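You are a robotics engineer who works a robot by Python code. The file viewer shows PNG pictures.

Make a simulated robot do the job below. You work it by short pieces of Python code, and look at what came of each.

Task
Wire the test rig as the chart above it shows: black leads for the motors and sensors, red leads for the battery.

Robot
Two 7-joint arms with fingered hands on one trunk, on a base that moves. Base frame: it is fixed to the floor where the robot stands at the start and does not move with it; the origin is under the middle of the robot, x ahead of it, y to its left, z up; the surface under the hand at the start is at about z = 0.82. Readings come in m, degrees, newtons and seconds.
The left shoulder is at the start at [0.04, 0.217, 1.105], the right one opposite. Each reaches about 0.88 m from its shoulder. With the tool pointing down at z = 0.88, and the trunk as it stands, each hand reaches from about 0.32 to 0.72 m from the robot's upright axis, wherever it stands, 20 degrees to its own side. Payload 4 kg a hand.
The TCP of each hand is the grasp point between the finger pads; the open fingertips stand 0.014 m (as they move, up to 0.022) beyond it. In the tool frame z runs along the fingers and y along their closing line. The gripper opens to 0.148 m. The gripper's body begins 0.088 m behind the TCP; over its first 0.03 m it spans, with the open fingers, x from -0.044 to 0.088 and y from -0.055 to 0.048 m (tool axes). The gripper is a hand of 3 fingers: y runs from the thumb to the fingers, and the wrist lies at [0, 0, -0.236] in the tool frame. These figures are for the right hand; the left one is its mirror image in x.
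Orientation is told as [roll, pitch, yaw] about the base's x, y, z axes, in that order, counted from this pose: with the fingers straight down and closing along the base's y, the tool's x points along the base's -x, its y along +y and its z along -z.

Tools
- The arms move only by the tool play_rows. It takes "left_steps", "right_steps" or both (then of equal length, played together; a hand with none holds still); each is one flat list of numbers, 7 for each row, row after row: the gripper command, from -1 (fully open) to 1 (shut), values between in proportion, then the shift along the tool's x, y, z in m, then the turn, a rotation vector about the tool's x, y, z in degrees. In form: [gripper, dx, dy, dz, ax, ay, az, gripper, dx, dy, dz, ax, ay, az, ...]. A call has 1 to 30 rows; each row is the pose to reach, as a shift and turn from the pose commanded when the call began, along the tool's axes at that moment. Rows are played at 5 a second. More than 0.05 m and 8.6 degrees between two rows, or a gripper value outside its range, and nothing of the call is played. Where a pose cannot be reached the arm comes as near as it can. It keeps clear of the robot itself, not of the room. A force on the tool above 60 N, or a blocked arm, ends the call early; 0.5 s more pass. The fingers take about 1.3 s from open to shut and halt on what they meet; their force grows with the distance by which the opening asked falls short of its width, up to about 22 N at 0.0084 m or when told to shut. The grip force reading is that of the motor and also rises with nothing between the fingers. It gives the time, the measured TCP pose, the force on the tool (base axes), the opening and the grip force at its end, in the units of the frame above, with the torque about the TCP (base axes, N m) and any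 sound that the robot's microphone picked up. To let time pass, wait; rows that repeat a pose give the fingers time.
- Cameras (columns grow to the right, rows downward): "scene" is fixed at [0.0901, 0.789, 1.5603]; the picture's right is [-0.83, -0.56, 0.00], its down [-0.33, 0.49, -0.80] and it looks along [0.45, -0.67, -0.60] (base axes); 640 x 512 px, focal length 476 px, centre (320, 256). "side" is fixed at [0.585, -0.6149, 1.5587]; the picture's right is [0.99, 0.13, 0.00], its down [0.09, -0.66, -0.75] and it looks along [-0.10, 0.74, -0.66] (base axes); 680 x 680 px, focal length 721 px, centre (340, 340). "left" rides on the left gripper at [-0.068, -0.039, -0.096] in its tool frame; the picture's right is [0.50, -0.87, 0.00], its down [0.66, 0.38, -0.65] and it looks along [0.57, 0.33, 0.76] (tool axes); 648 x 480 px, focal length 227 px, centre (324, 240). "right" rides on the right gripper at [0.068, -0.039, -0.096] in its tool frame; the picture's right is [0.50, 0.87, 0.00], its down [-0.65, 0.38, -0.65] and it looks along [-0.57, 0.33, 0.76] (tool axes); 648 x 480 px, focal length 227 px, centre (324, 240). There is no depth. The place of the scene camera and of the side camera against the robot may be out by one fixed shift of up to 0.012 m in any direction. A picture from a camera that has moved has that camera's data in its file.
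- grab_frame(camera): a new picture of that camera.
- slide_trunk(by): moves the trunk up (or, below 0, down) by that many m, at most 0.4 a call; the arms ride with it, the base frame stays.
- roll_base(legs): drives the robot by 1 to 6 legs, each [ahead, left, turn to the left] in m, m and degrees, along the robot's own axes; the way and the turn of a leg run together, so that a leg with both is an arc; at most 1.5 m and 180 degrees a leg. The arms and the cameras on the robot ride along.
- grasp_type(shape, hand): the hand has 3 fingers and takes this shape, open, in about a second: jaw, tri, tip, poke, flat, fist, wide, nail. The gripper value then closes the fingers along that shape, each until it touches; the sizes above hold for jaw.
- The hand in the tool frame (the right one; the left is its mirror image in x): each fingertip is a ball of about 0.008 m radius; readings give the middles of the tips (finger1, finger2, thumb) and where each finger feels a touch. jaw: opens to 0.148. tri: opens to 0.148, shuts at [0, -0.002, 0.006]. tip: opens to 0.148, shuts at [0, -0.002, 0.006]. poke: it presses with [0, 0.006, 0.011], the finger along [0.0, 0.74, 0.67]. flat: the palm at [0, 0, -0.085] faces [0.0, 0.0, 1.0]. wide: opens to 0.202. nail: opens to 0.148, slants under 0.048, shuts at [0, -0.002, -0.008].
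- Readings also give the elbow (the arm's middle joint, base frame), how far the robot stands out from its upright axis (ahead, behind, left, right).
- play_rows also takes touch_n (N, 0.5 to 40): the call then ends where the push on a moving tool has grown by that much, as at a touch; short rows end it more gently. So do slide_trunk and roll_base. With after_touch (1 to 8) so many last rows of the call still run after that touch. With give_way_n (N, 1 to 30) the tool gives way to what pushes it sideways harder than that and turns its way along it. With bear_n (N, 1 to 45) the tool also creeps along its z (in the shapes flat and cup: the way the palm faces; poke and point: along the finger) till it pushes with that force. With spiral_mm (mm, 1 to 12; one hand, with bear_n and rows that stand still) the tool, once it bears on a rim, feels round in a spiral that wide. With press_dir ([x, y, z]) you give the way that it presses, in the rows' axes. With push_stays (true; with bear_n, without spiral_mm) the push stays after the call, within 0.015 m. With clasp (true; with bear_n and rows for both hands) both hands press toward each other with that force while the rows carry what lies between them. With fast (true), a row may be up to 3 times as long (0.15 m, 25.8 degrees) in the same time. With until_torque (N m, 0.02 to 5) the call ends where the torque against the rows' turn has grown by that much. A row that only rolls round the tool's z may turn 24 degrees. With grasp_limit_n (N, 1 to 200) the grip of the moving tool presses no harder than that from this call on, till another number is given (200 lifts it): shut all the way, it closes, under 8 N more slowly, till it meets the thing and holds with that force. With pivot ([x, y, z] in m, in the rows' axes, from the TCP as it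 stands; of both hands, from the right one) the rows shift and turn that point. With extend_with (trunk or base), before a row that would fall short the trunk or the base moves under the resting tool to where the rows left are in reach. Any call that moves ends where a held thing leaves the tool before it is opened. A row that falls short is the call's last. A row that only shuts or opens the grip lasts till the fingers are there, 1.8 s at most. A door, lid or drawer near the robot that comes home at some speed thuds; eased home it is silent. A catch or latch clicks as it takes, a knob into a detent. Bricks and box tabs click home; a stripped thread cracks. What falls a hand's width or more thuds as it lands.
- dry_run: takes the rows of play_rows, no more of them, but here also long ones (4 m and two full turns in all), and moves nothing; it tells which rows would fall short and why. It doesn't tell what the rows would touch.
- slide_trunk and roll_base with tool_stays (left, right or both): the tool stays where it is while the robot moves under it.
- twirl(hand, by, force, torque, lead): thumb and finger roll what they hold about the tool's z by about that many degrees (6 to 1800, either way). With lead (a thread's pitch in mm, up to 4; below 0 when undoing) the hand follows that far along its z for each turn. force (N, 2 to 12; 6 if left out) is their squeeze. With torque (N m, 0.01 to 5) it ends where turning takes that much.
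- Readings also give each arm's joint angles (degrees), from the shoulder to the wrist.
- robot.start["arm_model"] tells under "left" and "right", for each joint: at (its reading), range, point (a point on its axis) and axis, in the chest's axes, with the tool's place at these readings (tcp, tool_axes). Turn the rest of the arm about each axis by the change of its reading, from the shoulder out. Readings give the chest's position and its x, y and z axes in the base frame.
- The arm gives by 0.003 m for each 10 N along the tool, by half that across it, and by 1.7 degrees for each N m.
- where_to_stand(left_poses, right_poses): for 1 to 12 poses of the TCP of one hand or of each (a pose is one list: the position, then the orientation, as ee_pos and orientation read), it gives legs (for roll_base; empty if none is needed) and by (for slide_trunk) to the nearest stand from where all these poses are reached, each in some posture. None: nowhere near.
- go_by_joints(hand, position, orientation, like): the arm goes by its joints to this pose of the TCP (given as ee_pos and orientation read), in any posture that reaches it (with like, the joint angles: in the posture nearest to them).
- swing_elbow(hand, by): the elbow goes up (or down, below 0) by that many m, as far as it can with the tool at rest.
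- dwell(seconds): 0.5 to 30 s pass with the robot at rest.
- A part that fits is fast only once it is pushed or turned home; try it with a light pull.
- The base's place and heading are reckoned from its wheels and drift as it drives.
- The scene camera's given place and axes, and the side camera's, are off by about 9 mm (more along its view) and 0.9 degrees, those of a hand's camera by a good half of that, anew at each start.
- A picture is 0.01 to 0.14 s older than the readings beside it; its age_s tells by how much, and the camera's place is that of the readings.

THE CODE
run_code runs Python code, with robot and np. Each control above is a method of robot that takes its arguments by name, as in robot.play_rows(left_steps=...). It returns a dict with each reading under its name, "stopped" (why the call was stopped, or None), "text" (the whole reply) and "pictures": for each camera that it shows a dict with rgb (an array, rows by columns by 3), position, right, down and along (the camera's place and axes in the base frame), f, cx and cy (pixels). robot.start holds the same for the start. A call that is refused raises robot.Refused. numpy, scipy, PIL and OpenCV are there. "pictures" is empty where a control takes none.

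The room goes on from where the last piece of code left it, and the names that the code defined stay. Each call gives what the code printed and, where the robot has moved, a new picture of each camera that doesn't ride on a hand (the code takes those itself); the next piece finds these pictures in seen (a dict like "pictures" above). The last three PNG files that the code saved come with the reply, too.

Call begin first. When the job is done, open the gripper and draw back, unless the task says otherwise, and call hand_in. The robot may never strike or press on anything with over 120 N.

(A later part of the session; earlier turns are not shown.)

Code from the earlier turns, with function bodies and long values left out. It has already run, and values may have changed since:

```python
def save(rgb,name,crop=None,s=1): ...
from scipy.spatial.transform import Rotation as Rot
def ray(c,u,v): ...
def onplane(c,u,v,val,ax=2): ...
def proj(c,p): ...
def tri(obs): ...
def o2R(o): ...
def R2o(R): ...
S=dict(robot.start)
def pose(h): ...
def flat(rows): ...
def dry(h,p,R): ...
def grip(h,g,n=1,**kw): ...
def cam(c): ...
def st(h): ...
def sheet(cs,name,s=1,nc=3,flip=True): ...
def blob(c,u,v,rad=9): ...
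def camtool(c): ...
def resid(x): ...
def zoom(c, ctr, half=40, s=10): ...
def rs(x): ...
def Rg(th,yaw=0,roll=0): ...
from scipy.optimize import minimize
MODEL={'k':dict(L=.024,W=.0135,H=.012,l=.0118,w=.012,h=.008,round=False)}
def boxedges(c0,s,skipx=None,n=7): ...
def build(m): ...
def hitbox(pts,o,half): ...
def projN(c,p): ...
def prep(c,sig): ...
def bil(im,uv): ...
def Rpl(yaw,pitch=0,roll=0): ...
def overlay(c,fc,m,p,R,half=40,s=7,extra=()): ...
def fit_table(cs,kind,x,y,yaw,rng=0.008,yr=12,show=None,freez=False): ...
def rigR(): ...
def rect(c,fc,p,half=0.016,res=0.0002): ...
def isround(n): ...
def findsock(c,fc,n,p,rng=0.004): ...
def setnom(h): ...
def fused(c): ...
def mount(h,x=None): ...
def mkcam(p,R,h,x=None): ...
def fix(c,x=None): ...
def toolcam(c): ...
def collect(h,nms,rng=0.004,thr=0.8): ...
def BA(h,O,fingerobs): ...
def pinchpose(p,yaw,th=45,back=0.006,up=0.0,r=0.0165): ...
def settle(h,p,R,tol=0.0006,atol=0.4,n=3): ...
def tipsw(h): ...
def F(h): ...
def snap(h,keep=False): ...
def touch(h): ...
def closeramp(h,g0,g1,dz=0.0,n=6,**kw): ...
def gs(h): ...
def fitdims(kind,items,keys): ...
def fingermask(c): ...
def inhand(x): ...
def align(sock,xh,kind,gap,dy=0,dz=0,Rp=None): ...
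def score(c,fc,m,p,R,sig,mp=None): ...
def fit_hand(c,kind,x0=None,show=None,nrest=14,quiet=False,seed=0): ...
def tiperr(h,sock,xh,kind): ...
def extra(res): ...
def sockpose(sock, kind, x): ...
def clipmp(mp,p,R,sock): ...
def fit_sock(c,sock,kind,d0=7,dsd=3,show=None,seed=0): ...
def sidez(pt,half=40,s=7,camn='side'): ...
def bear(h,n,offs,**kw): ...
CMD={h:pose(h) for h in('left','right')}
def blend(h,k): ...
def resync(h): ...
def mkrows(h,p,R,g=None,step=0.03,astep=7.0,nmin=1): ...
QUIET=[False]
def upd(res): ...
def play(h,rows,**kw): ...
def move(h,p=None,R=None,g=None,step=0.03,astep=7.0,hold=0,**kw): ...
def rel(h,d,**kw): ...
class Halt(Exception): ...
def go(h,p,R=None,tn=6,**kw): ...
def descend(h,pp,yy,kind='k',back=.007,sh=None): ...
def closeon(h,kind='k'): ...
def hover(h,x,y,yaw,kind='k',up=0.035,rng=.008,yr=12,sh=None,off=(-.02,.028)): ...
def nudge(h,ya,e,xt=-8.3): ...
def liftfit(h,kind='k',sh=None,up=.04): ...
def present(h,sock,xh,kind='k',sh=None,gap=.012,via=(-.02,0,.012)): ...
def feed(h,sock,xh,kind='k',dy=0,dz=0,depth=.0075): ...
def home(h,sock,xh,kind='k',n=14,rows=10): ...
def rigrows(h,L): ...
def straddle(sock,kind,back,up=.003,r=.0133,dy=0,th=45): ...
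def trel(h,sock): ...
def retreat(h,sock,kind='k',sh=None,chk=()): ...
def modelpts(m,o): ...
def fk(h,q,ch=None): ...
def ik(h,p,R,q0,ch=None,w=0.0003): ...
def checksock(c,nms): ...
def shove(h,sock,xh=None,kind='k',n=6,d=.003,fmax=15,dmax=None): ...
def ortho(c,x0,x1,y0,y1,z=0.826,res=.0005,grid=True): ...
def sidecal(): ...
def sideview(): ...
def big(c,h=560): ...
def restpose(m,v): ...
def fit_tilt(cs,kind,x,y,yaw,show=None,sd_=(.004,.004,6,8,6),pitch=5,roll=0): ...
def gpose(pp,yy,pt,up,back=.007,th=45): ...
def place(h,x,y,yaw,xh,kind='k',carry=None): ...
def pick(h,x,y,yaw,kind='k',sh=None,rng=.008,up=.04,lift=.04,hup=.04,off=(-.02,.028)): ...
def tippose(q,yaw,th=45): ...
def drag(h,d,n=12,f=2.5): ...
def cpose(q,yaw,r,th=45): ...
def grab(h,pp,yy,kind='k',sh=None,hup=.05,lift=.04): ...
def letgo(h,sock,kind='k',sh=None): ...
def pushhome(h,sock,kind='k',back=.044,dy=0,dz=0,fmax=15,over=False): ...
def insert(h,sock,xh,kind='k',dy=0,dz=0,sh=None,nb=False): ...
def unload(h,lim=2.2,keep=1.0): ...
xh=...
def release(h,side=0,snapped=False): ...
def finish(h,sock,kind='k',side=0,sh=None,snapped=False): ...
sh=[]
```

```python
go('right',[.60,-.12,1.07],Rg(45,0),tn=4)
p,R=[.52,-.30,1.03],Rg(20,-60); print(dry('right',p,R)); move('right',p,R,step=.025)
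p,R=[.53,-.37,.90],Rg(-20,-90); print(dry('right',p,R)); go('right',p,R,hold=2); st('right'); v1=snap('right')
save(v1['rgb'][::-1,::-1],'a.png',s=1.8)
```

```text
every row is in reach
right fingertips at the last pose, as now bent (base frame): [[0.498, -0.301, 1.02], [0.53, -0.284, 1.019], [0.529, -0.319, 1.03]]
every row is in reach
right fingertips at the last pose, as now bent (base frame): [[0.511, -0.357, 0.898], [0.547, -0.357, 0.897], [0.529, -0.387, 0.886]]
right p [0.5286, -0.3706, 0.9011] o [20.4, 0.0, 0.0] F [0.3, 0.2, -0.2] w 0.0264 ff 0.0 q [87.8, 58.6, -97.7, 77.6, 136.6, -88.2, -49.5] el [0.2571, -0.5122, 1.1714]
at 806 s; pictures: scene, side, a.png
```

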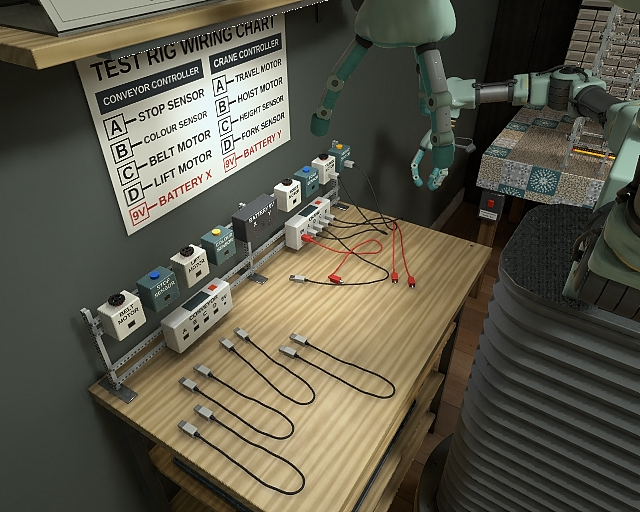

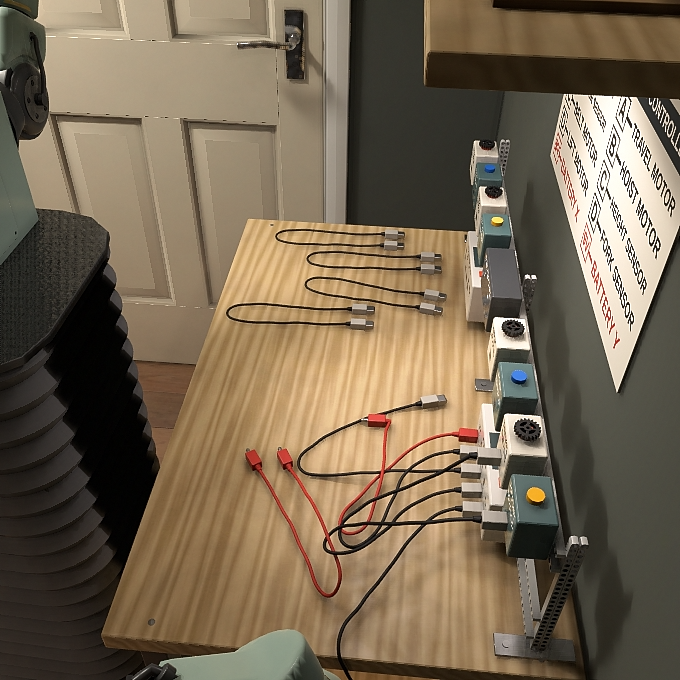

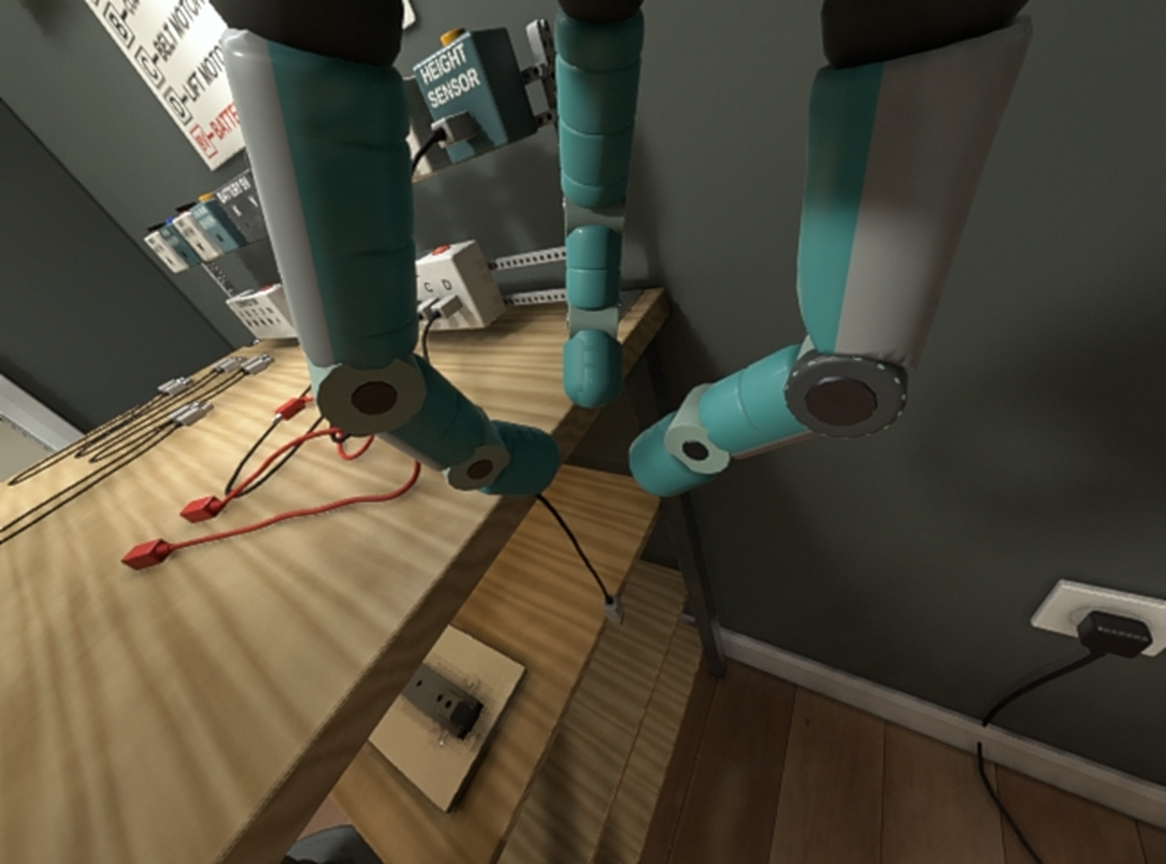

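```python
p,R=[.56,-.36,.76],Rg(-35,-90); print(dry('right',p,R)); 
go('right',p,R,hold=2); st('right'); v2=snap('right')
fv1=fix(v1); o,d=ray(fv1,648-615/1.8,480-610/1.8)
print([ (o+d*(yv-o[1])/d[1]).round(3) for yv in(-.28,-.30)])
save(v2['rgb'][::-1,::-1],'a.png',s=1.8)
```

```text
every row is in reach
right fingertips at the last pose, as now bent (base frame): [[0.541, -0.347, 0.761], [0.577, -0.347, 0.76], [0.559, -0.373, 0.742]]
right p [0.558, -0.3569, 0.7578] o [34.9, 0.1, -0.2] F [-0.3, -0.9, -0.2] w 0.0264 ff 0.1 q [64.0, 42.8, -83.8, 39.0, 149.4, -88.4, -80.3] el [0.3025, -0.4417, 1.0621]
[array([ 0.566, -0.28 ,  0.64 ]), array([ 0.552, -0.3  ,  0.681])]
at 813 s; pictures: scene, side, a.png
```

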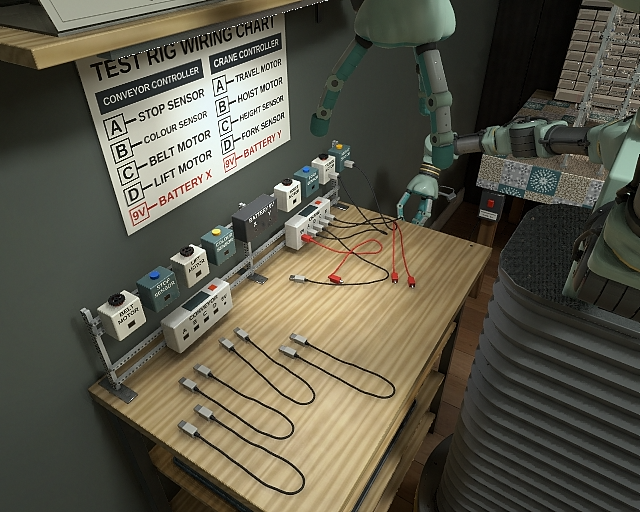

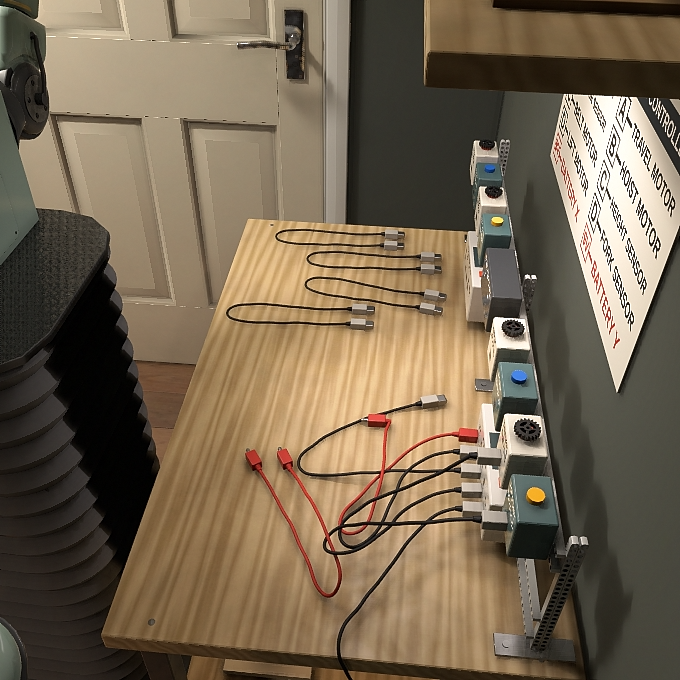

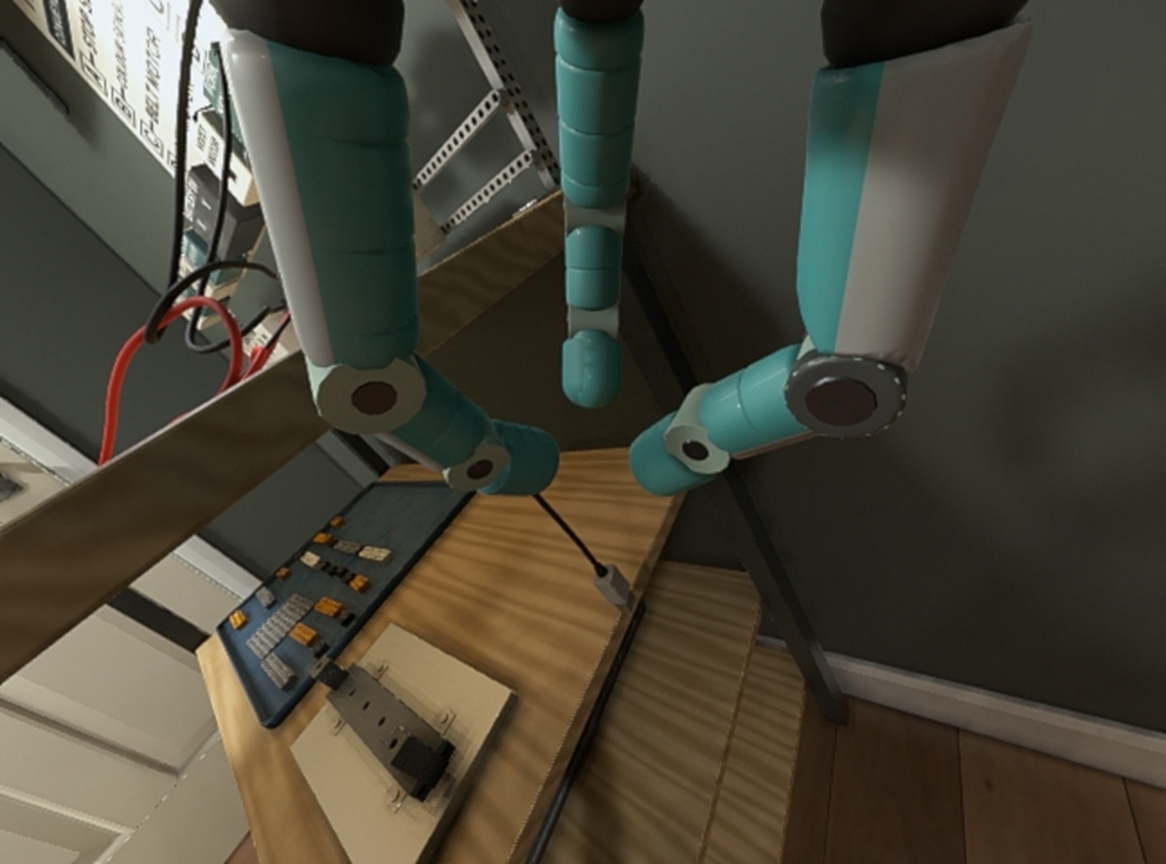

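```python
pt3,err=tri([(fix(v1),648-615/1.8,480-608/1.8),(fix(v2),648-613/1.8,480-584/1.8)]); print(pt3,err)
upd(robot.slide_trunk(by=-.14,tool_stays='right')); resync('right'); resync('left'); st('right')
p,R=pt3+[.005,-.04,.04],Rg(-40,-90); print(dry('right',p,R)); go('right',p,R,hold=3); v3=snap('right')
p,R=pt3+[.03,-.04,.035],Rg(-40,-65); print(dry('right',p,R)); go('right',p,R,hold=3); v4=snap('right'); print(S['right_joint angles'])
z3,m3,_=zoom(v3,proj(fix(v3),pt3),40,10); z4,m4,_=zoom(v4,proj(fix(v4),pt3),40,10)
save(np.clip(255*(np.hstack([z3,z4])/255.)**.7,0,255),'a.png')
```

```text
[ 0.5751 -0.269   0.6186] [array([ 0., -0.]), array([-0.,  0.])]
right p [0.5579, -0.3573, 0.7583] o [34.9, 0.1, -0.2] F [-0.2, -0.5, 0.1] w 0.0264 ff 0.1 q [76.7, 53.1, -82.8, 59.3, 149.4, -96.6, -59.8] el [0.2766, -0.4907, 0.9921]
every row is in reach
right fingertips at the last pose, as now bent (base frame): [[0.562, -0.297, 0.662], [0.598, -0.297, 0.662], [0.58, -0.321, 0.641]]
right hand would fall short: row 1, 2 (row 1: the arm is stretched; short by 0.007 m and 6.0 degrees; no clear posture reaches the last pose from here; it does with the base 0.1 m ahead and 0.0 to the left and the trunk moved by -0.15; it does with the tool turned by [-12.0, -24.0, -14.0] degrees about the base axes; with extend_with the robot looks for a place from which the rows are in reach)
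right fingertips at the last pose, as now bent (base frame): [[0.584, -0.306, 0.658], [0.616, -0.29, 0.657], [0.61, -0.32, 0.636]]
>> right hand out of reach, approached as far as the arm can: row 2 (row 2: the arm is stretched; short by 0.006 m and 6.0 degrees)
right p [0.5882, -0.3092, 0.6562] o [40.2, -0.2, 6.3] F [-0.6, -0.8, -1.2] w 0.0264 ff 0.1 q [67.5, 27.6, -67.6, 13.5, 146.6, -110.3, -81.8] el [0.3536, -0.361, 0.927]
Traceback (most recent call last):
  File "code82", line 5, in <module>
    p,R=pt3+[.03,-.04,.035],Rg(-40,-65); print(dry('right',p,R)); go('right',p,R,hold=3); v4=snap('right'); print(S['right_joint angles'])
                                                                  ~~^^^^^^^^^^^^^^^^^^^^
  File "code30", line 43, in go
    if e>.005: st(h); raise Halt('short by %.3f'%e)
                      ^^^^^^^^^^^^^^^^^^^^^^^^^^^^^
Halt: short by 0.017
at 822 s; pictures: scene, side
```

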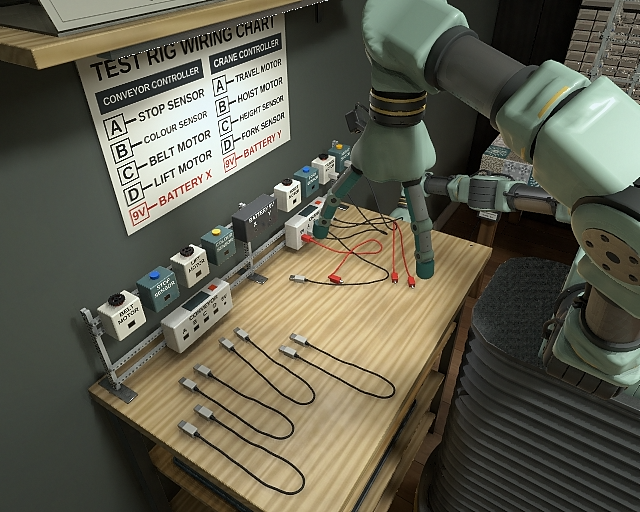

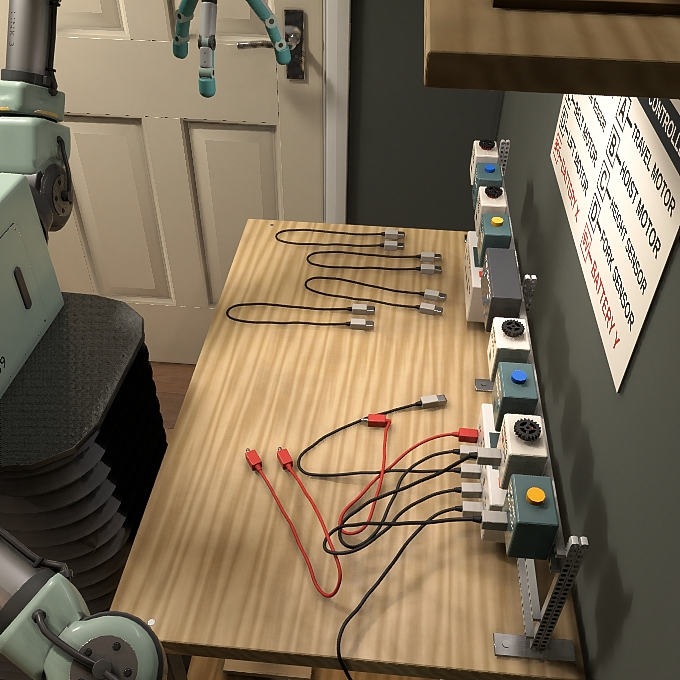

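```python
resync('right'); go('right',pt3+[-.01,-.05,.055],Rg(-30,-100),hold=3); v4=snap('right'); st('right')
z3,m3,_=zoom(v3,proj(fix(v3),pt3),40,10); z4,m4,_=zoom(v4,proj(fix(v4),pt3),40,10)
save(np.clip(255*(np.hstack([z3,z4])/255.)**.6,0,255),'a.png'); save(big(v3),'b.png')
```

```text
right p [np.float64(0.563503054944749), np.float64(-0.31646895300194955), np.float64(0.6750452856140501)] o [np.float64(30.076895436837443), np.float64(-0.12648185383052318), np.float64(-10.034094649877465)] F [-0.1, 0.4, -0.1] w 0.0264 ff 0.0 q [60.5, 50.2, -67.6, 68.3, 125.8, -83.5, -47.3] el [0.2689, -0.4785, 0.9278]
at 824 s; pictures: scene, side, a.png, b.png
```

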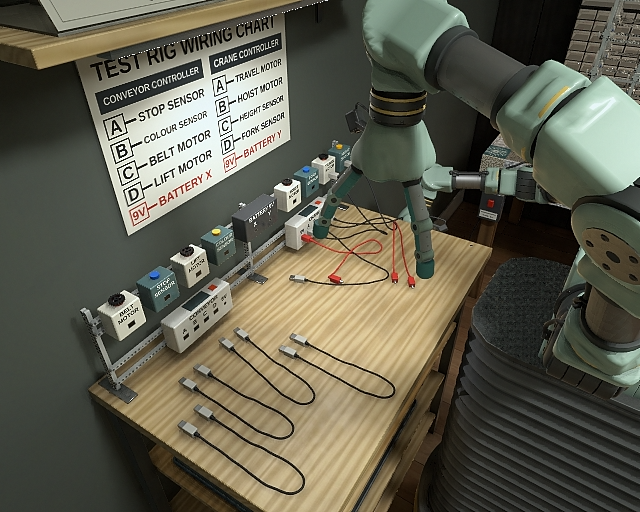

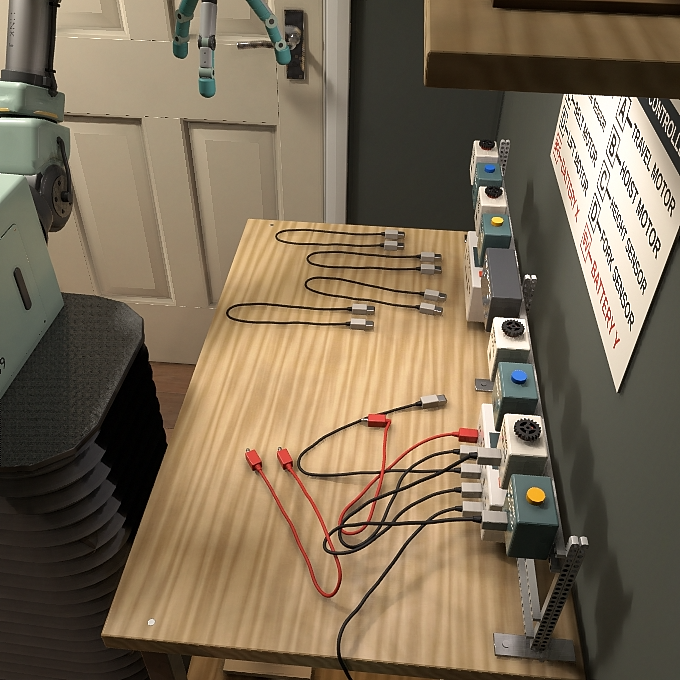

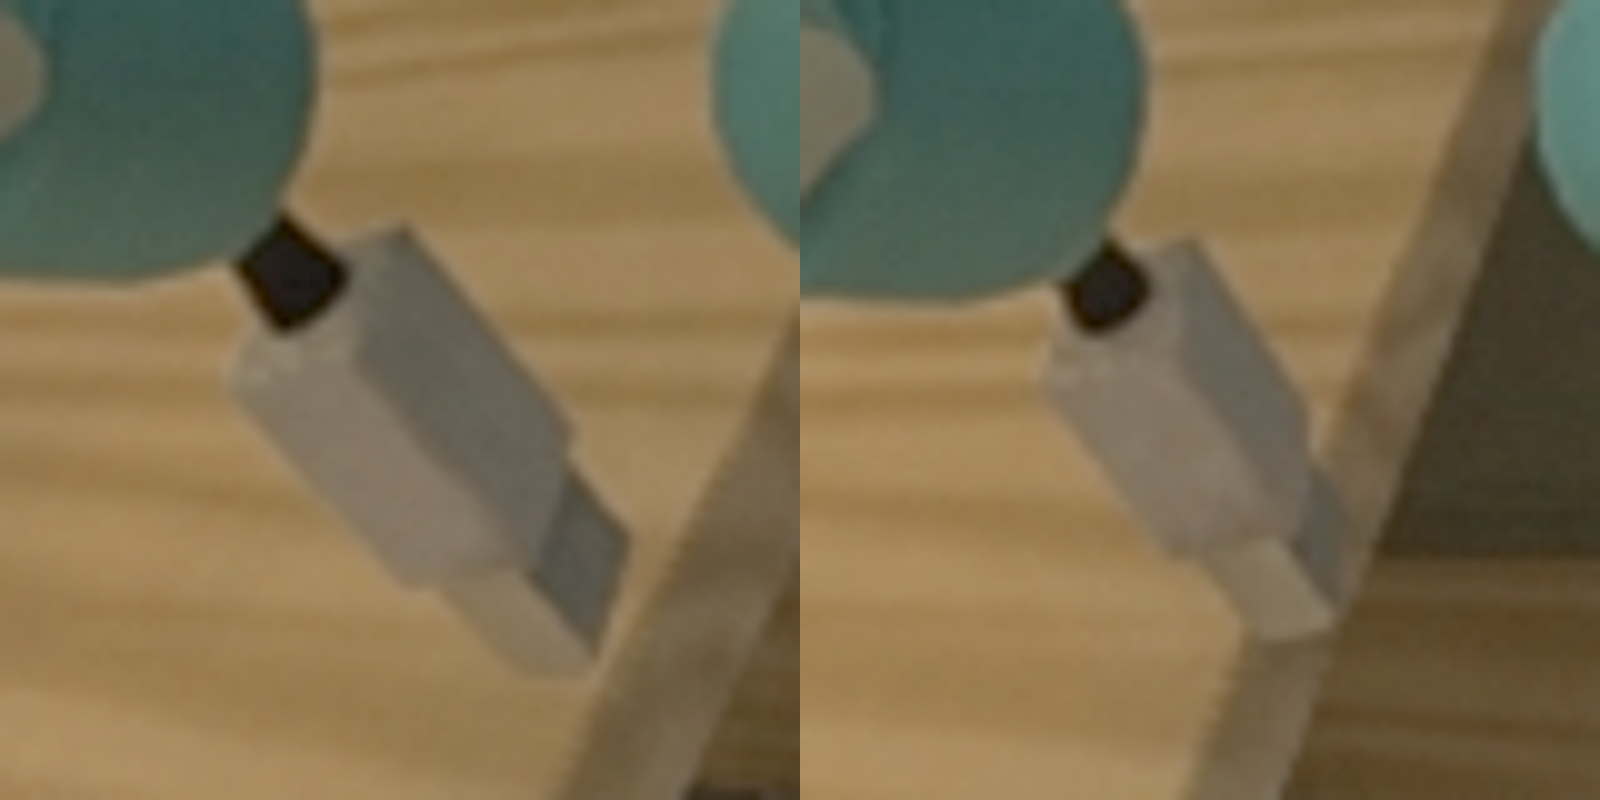

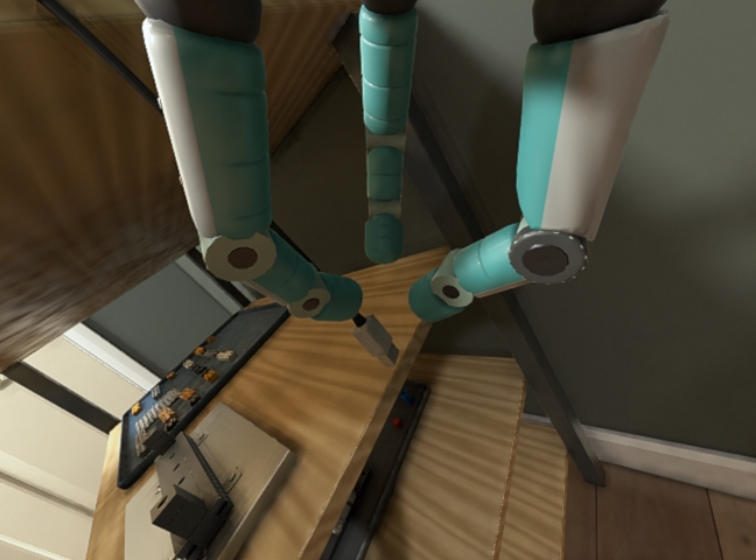

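```python
def fit6(cs,kind,p0,Rp0,sp=.004,sr=(15,8,8),show=None,n=4000):
    m=MODEL[kind]; fcs=[fix(c) for c in cs]; rng=np.random.default_rng(0)
    def PR(v): return p0+v[:3]*.001,Rp0@Rot.from_rotvec(v[3:],degrees=True).as_matrix()
    def mpsf(v):
        p,R=PR(v); return [modelpts(m,R.T@(f_['position']-p)) for f_ in fcs]
    def f(v,sig,mps):
        p,R=PR(v); return -np.mean([score(c,f_,m,p,R,sig,mp) for c,f_,mp in zip(cs,fcs,mps)])
    mps=mpsf(np.zeros(6)); X=rng.normal(size=(n,6))*np.r_[[sp*1000]*3,sr]; sc_=[f(v,1.8,mps) for v in X]; res=[]; stp=np.array([.8,.8,.8,4,3,3])
    for v in X[np.argsort(sc_)[:12]]:
        for sig in(1.3,.8):
            mps=mpsf(v); o=minimize(lambda w:f(v+w*stp,sig,mps),np.zeros(6),method='Nelder-Mead',options=dict(initial_simplex=np.vstack([np.zeros(6),np.eye(6)]),xatol=.05,fatol=2e-4,maxfev=400)); v=v+o.x*stp
        res.append((o.fun,v))
    res.sort(key=lambda t:t[0]); p,R=PR(res[0][1]); print('fit6',p,'v',res[0][1].round(1),res[1][1].round(1),'sc %.2f'%-res[0][0])
    if show is not None:
        for c,f_ in zip(cs,fcs): show.append(overlay(c,f_,m,p,R))
    return p,R
q3,_=tri([(fix(v3),*m3(410,410)),(fix(v4),*m4(1190-800,400)),(fix(v2),648-613/1.8,480-584/1.8)]); print(q3)
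sh=[]; ph,Rh=fit6([v2,v3,v4],'k',q3,Rpl(-90,90,0),sp=.0025,show=sh); print(Rh)
save(np.hstack(sh),'a.png',s=.8)
def gripfor(ph,Rh,off=(0,0,0),back=.007,up=.0015):
    R=Rh@Rg(45); return ph+Rh@(np.array([-back,0,up])+off)-R@[0,.00825,.006],R
p,R=gripfor(ph,Rh)
for dz in [0,-.06,-.11]:
    print(dz,ik('right',p,R,S['right_joint angles'],np.array(S['chest position'])+[0,0,dz]))
print(S['trunk travel left (down, up)'])
```

```text
[ 0.5769 -0.2657  0.6151]
fit6 [ 0.5767 -0.2652  0.6149] v [ -0.2   0.5  -0.2 -15.7   2.    1.8] [ -0.2   0.5  -0.2 -15.6   2.    1.8] sc 0.56
[[ 0.0259  0.9621  0.2713]
 [ 0.0396  0.2702 -0.962 ]
 [-0.9989  0.0357 -0.0311]]
0 (array([  62.9515,   23.6779,  -57.8233,   11.054 ,  140.7789, -111.4683,  -90.9118]), np.float64(0.01859584018424014), np.float64(9.05395580044556), array([ 0.3555, -0.3417,  0.9012]))
-0.06 (array([  67.2621,   24.1346,  -50.0087,   11.7128,  139.1584, -122.868 ,  -81.0365]), np.float64(0.005084333353134822), np.float64(9.712751351355859), array([ 0.3647, -0.3466,  0.869 ]))
-0.11 (array([  65.9464,   28.4132,  -40.8237,   26.5283,  139.5646, -131.3199,  -64.2318]), np.float64(1.815374326095581e-05), np.float64(24.435449966015568), array([ 0.3523, -0.3748,  0.8197]))
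[-0.214, 0.292]
at 824 s; pictures: a.png
```

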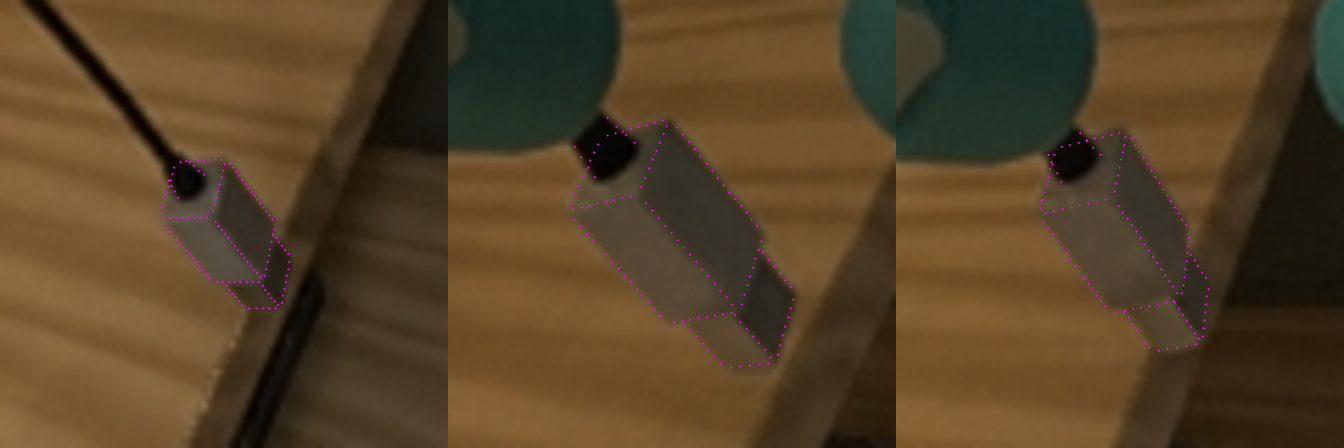

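```python
for roll,th in [(12,45),(16,45),(16,40),(22,42)]:
    Rr=Rh@Rot.from_euler('x',roll,degrees=True).as_matrix(); R=Rr@Rg(th); p=ph+Rh@[-.007,0,.0015]-R@[0,.00825,.006]
    for dz in [-.03,-.08]:
        ch=np.array(S['chest position'])+[0,0,dz]
        q,e,mg,el=ik('right',p,R,[70,50,-75,50,135,-100,-60],ch); print(roll,th,dz,q.round(0),'%.4f %.0f'%(e,mg),el.round(3),fk('right',q,ch)[2][5].round(3))
```

```text
12 45 -0.03 [  57.   33.  -51.   33.  139. -106.  -74.] 0.0000 25 [ 0.321 -0.396  0.856] [ 0.584 -0.45   0.78 ]
12 45 -0.08 [  57.   37.  -48.   45.  140. -108.  -62.] 0.0000 24 [ 0.308 -0.422  0.816] [ 0.584 -0.45   0.78 ]
16 45 -0.03 [ 55.  36. -53.  41. 139. -99. -71.] 0.0000 25 [ 0.304 -0.416  0.851] [ 0.572 -0.45   0.78 ]
16 45 -0.08 [  56.   40.  -51.   51.  140. -101.  -61.] 0.0000 24 [ 0.295 -0.438  0.815] [ 0.572 -0.45   0.78 ]
16 40 -0.03 [  54.   32.  -44.   31.  139. -107.  -73.] 0.0000 25 [ 0.313 -0.397  0.844] [ 0.572 -0.463  0.763]
16 40 -0.08 [  53.   37.  -41.   45.  140. -108.  -62.] 0.0000 24 [ 0.298 -0.423  0.801] [ 0.572 -0.463  0.763]
22 42 -0.03 [ 51.  39. -50.  47. 139. -92. -69.] 0.0000 25 [ 0.283 -0.432  0.839] [ 0.553 -0.457  0.769]
22 42 -0.08 [ 52.  43. -49.  56. 140. -93. -60.] 0.0000 24 [ 0.276 -0.452  0.806] [ 0.553 -0.457  0.769]
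at 824 s; pictures: none, as the robot has not moved
```

```python
upd(robot.slide_trunk(by=-.03,tool_stays='right')); resync('right'); resync('left')
Rr=Rh@Rot.from_euler('x',18,degrees=True).as_matrix(); R=Rr@Rg(45); p=ph+Rr@[-.0065,0,.0015]-R@[0,.00825,.006]
print(dry('right',p,R))
go('right',p+Rr@[0,0,.035],R,g=.55,tn=4,hold=1); print(S['right_elbow'],S['right_joint angles'])
go('right',p+Rr@[0,0,.0],R,tn=3,step=.006,hold=3); print(S['right_elbow'],S['right_joint angles'],F('right'))
c=snap('right'); sh=[]; p2,R2=fit6([c],'k',ph,Rh,sp=.001,sr=(3,2,2),show=sh,n=500)
print((Rr.T@(tipsw('right')[:2].mean(0)-p2)*1000).round(1),(Rr.T@(tipsw('right')[:2].mean(0)-ph)*1000).round(1)); save(sh[0],'a.png')
```

```text
every row is in reach
right fingertips at the last pose, as now bent (base frame): [[0.558, -0.266, 0.622], [0.594, -0.267, 0.622], [0.576, -0.288, 0.598]]
[0.305, -0.4198, 0.8645] [57.1, 37.7, -57.4, 33.6, 145.0, -100.4, -75.2]
[0.2973, -0.4258, 0.8573] [54.9, 38.7, -57.4, 43.9, 141.6, -93.6, -71.0] [0.2 0.2 1.1]
fit6 [ 0.5761 -0.2667  0.6176] v [-0.5 -1.5  2.6 -0.7 -5.9 -7.5] [-0.5 -1.5  2.6 -0.6 -5.9 -7.5] sc 0.64
[-6.2  0.6 -1.7] [-8.9  0.1 -0.3]
at 830 s; pictures: scene, side, a.png
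```

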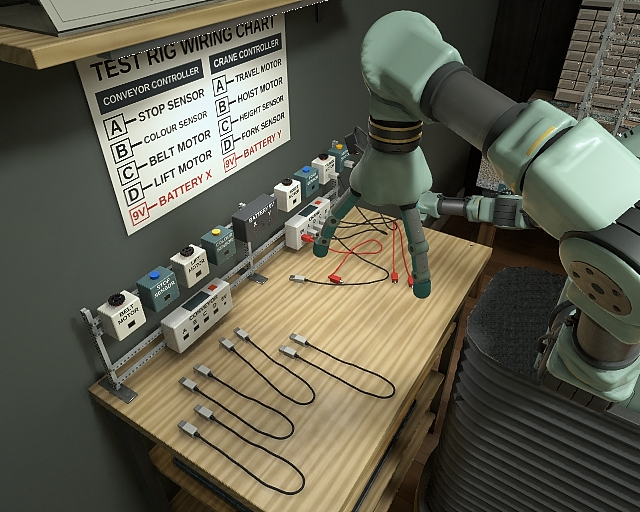

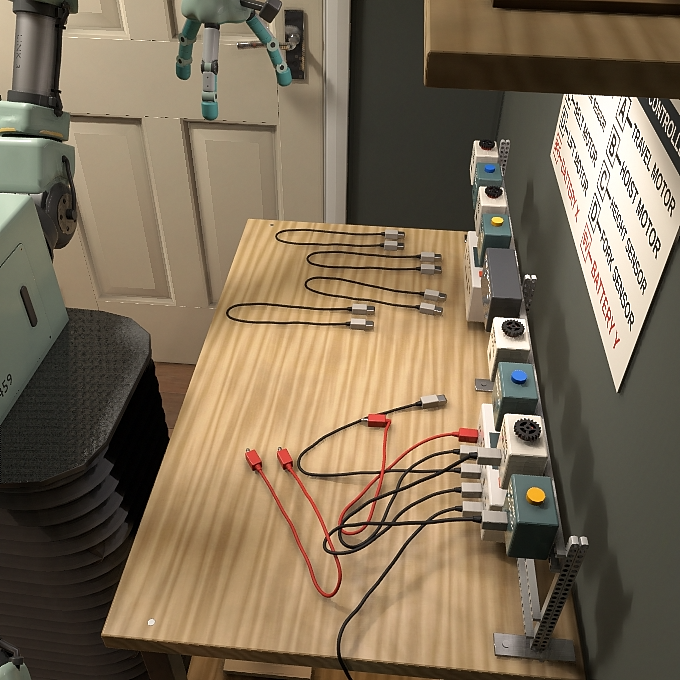

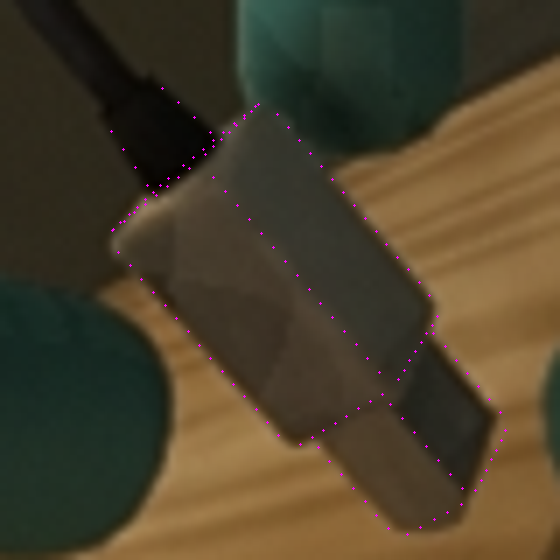

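```python
play('right',[[g,0,0,0,0,0,0] for g in(.6,.65,.68,.71,.74,.77,.8,.86,.93,1,1)]); gs('right')
c=snap('right'); sh=[]; xh=fit_hand(c,'k',show=sh); sh.append(np.clip(255*(zoom(c,(335,215),40,7)[0]/255.)**.6,0,255)); save(np.hstack(sh),'a.png')
```

```text
w 0.0205 ff 22.5 F [-1.1  0.6  0.3] tips [[0.0136, 0.0037, 0.0036], [-0.0115, 0.0021, 0.0022], [0.0002, -0.0069, 0.0001]] ['right_touch: [[0.0078, 0.0046, 0.0034], [-0.0058, 0.0014, 0.0023], [-0.0001, -0.0032, 0.0047]]']
inhand [ 2.3 -1.5 -5.9  2.8 10.6 -0.4] sd [0.1 0.1 0.1 0.5 0.2 0.2] sc 0.38 pin [-0.  -1.  -4.1]
at 834 s; pictures: scene, side, a.png
```

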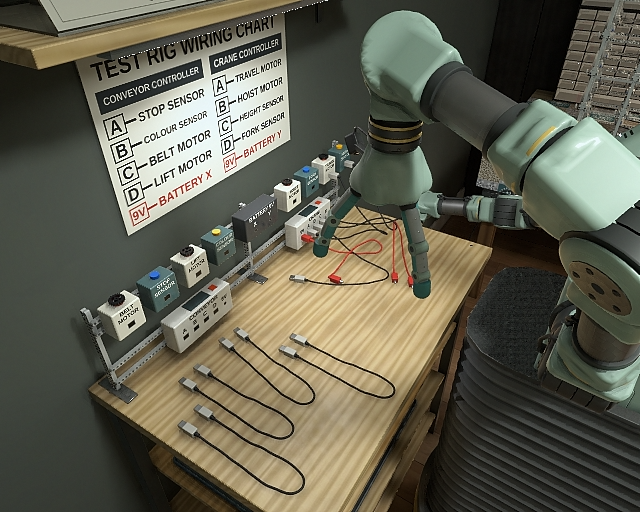

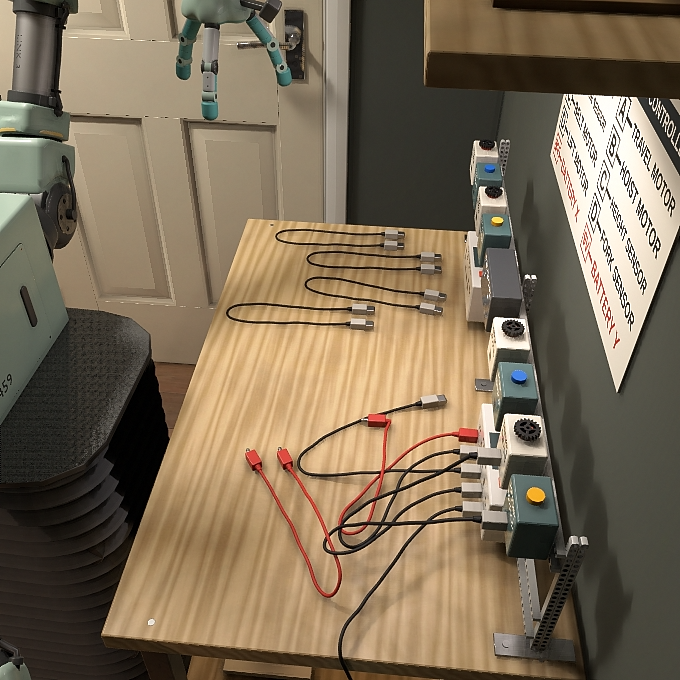

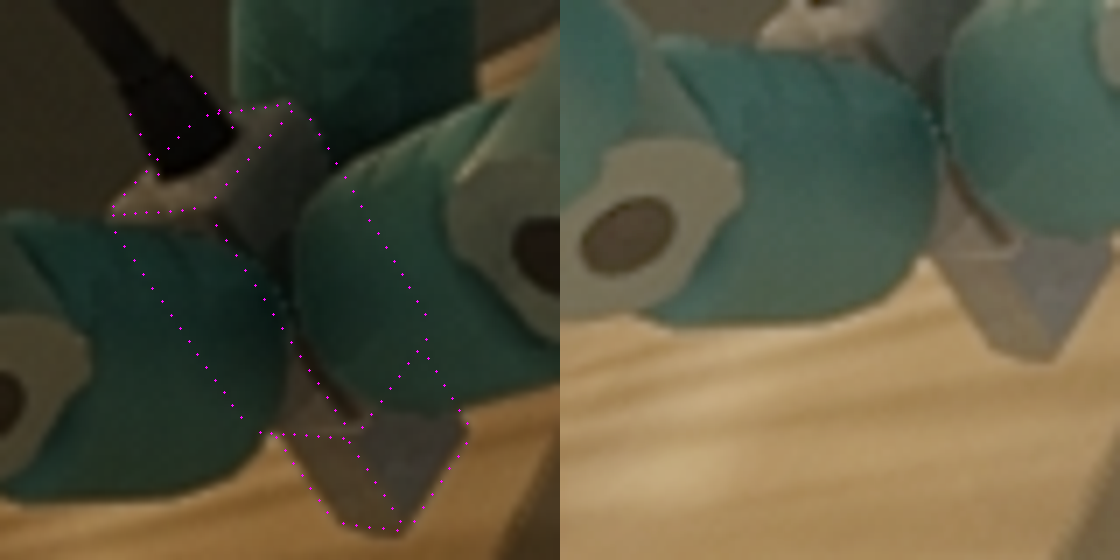

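```python
p,R=CMD['right']; go('right',p+[-.005,-.06,.04],R,tn=4)
upd(robot.slide_trunk(by=.17,touch_n=5)); resync('right'); resync('left'); print(pose('right')[0],F('right'),S['chest position'])
for p,R in [([.55,-.36,.92],Rg(0,-90)),([.55,-.33,1.0],Rg(35,-60)),([.55,-.28,1.05],Rg(48,-20))]:
    t=dry('right',p,R); assert t.startswith('every'),t
    go('right',p,R,tn=4)
gs('right'); print(S['right_joint angles'])
```

```text
[ 0.5735 -0.3367  0.8274] [ 0.2  0.7 -0.3] [0.0029, -0.0007, 1.1831]
w 0.0188 ff 21.9 F [ 0.1  0.1 -0.8] tips [[0.0123, 0.0046, 0.0034], [-0.0113, 0.003, 0.0015], [-0.0005, -0.0077, 0.001]] ['right_touch: [[0.0069, 0.0042, 0.0026], [-0.0056, 0.0025, 0.0036], [-0.0001, -0.003, 0.0054]]']
[85.9, 50.9, -78.9, 128.7, 88.6, -126.1, -46.0]
at 861 s; pictures: scene, side
```

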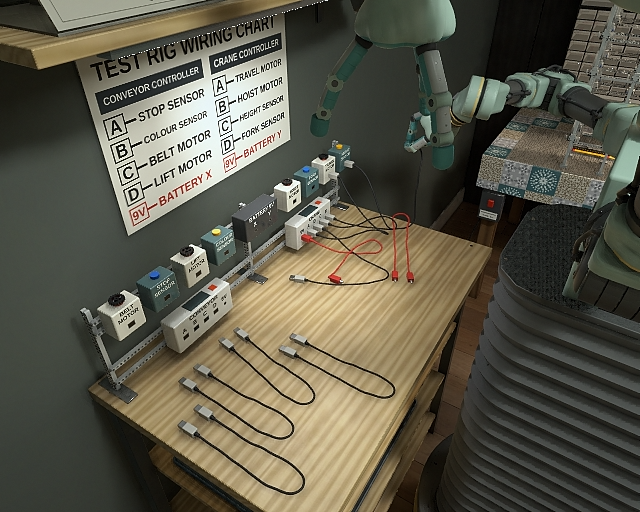

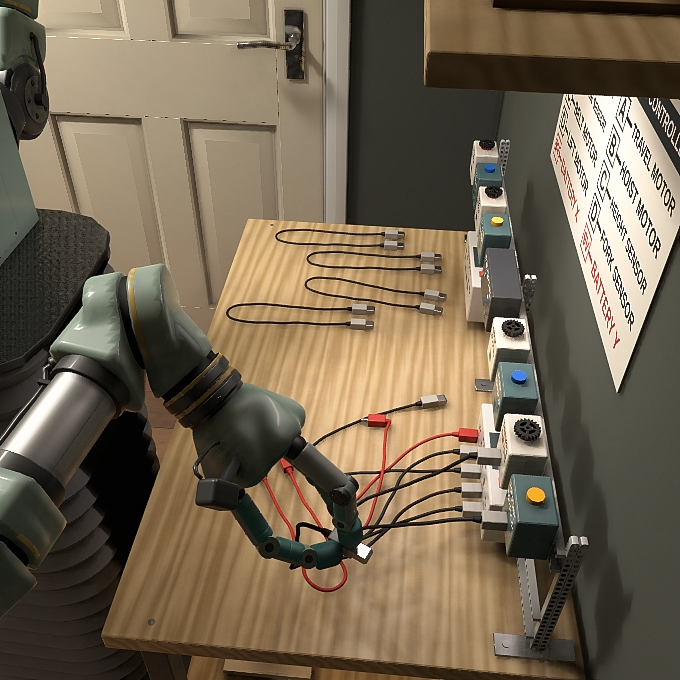

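```python
sh=[]
go('right',[.57,-.17,1.04],Rg(52,0),tn=4); go('right',[.60,-.05,1.015],Rg(54,0),tn=4); print(F('right'))
c=snap('right'); xh=fit_hand(c,'k',xh); xh=fit_hand(c,'k',xh)
xh=present('right','fork',xh,sh=sh,via=(-.015,0,.003)); gs('right'); save(np.hstack(sh),'a.png',s=.7)
```

```text
[-0.1  0.3 -0.5]
inhand [ 2.3 -0.5 -8.   4.4  5.9 -4.8] sd [0.1 0.1 0.1 0.4 0.1 0.1] sc 0.50 pin [-1.  -0.5 -4.4]
inhand [ 2.3 -0.5 -8.   4.4  5.9 -4.8] sd [0.1 0.1 0.1 0.4 0.2 0.2] sc 0.49 pin [-1.  -0.5 -4.4]
inhand [ 2.1 -0.5 -8.5  4.1  8.7 -3.9] sd [0.1 0.2 0.2 1.1 0.8 0.4] sc 0.46 pin [-1.1 -0.6 -4.1]
sock seen [ 0.  -0.6  0.8] 0.83 tip [-12.1   0.5  -1.1] q [78.5, 21.2, -81.1, 101.9, 62.1, -100.7, -79.3]
w 0.019 ff 22.3 F [-0.4  0.7  0.6] tips [[0.0124, 0.0043, 0.0028], [-0.0113, 0.003, 0.0015], [-0.0004, -0.0078, 0.0009]] ['right_touch: [[0.0075, 0.0039, 0.0034], [-0.0067, 0.0027, 0.003], [-0.0007, -0.0032, 0.005]]']
at 878 s; pictures: scene, side, a.png
```

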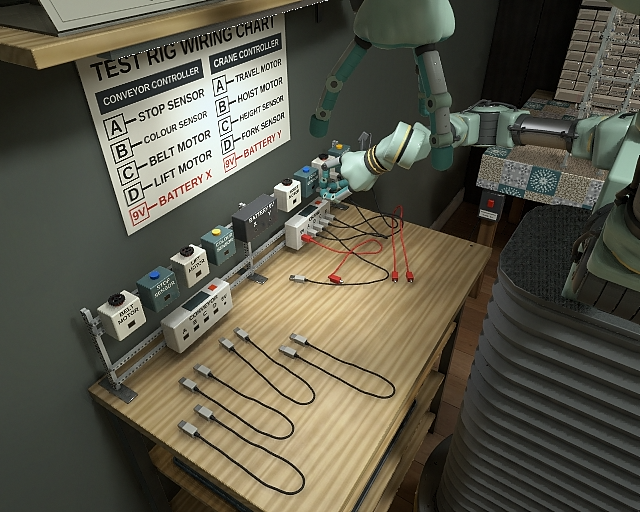

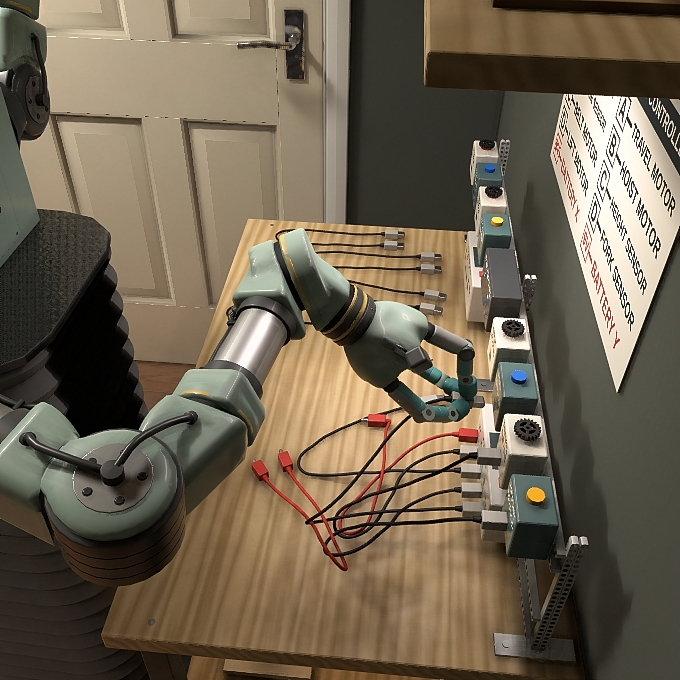

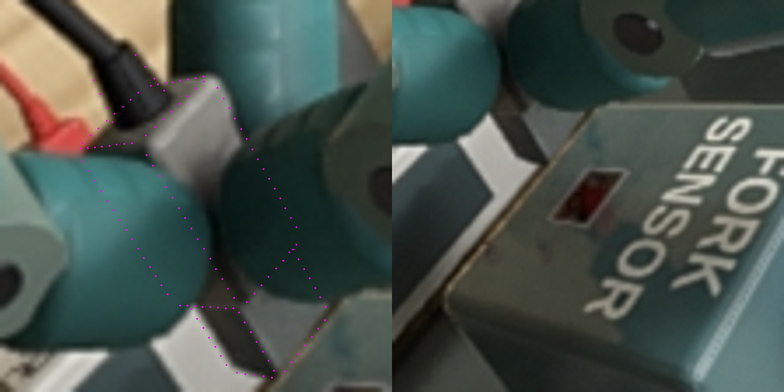

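```python
sh=[]
try:
    ok,x=insert('right','fork',xh,dy=-.0005,dz=.0005,sh=sh)
    if ok or x[0]>4: ok,x=finish('right','fork',sh=sh,snapped=ok)
finally: save(np.hstack(sh),'a.png',s=.7)
if ok:
    go('right',[.60,.08,1.03],Rg(40,0),tn=4,hold=2); c=snap('right')
    save(np.hstack([ortho(sideview(),.35,.72,-.25,.2),ortho(c,.35,.72,-.25,.2)]),'b.png',s=.9)
```

```text
fed [3.8 0.1 0.4] F [-0.2  0.2  0.5] stop
  shove [ 5.9 -0.3  0.2] [-2.2 -1.1  0.8] 0.0183
  shove [7.4 0.1 1. ] [-6.5 -0.5  0.4] 0.0184
  shove [9.3 2.2 0.8] [-8.4 -1.8  0. ] 0.0193
>> heard: snap
  shove [13.1  0.7 -0.8] [-5.8  0.  -0.4] 0.0193
insock fork [11.  -0.4 -0.5 -1.6 -1.4 -2.2] sd [0.1 0.1 0.1 0.2 0.2 0.2] sc 0.43
unloaded F [-2.2  0.2  0.3]
w 0.0254 ff 0.1 F [-0.2 -0.2  0.1] tips [[0.0153, 0.0054, 0.0031], [-0.0145, 0.0041, 0.0023], [0.0003, -0.0094, 0.0011]] ['right_touch: [[0.0079, 0.0067, 0.0031], -, -]']
straddle [[-35.2, -9.9, 1.8], [-35.2, 9.3, 2.3], [-23.8, -0.5, 13.7]] [0.4 0.3 0.1]
  shove [-33.7   0.9   2.4] [-0.9 -0.6 -0.2] 0.0055
  shove [-30.8  -0.3   3.4] [-3.5 -0.6  0.7] 0.0048
  shove [-30.7   0.6   3.2] [-7.  -0.2  0.9] 0.0051
insock fork [ 9.9  0.  -0.1 -1.1 -1.8  2. ] sd [0.2 0.  0.1 0.3 0.9 0.2] sc 0.67
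at 914 s; pictures: scene, side, a.png, b.png
```

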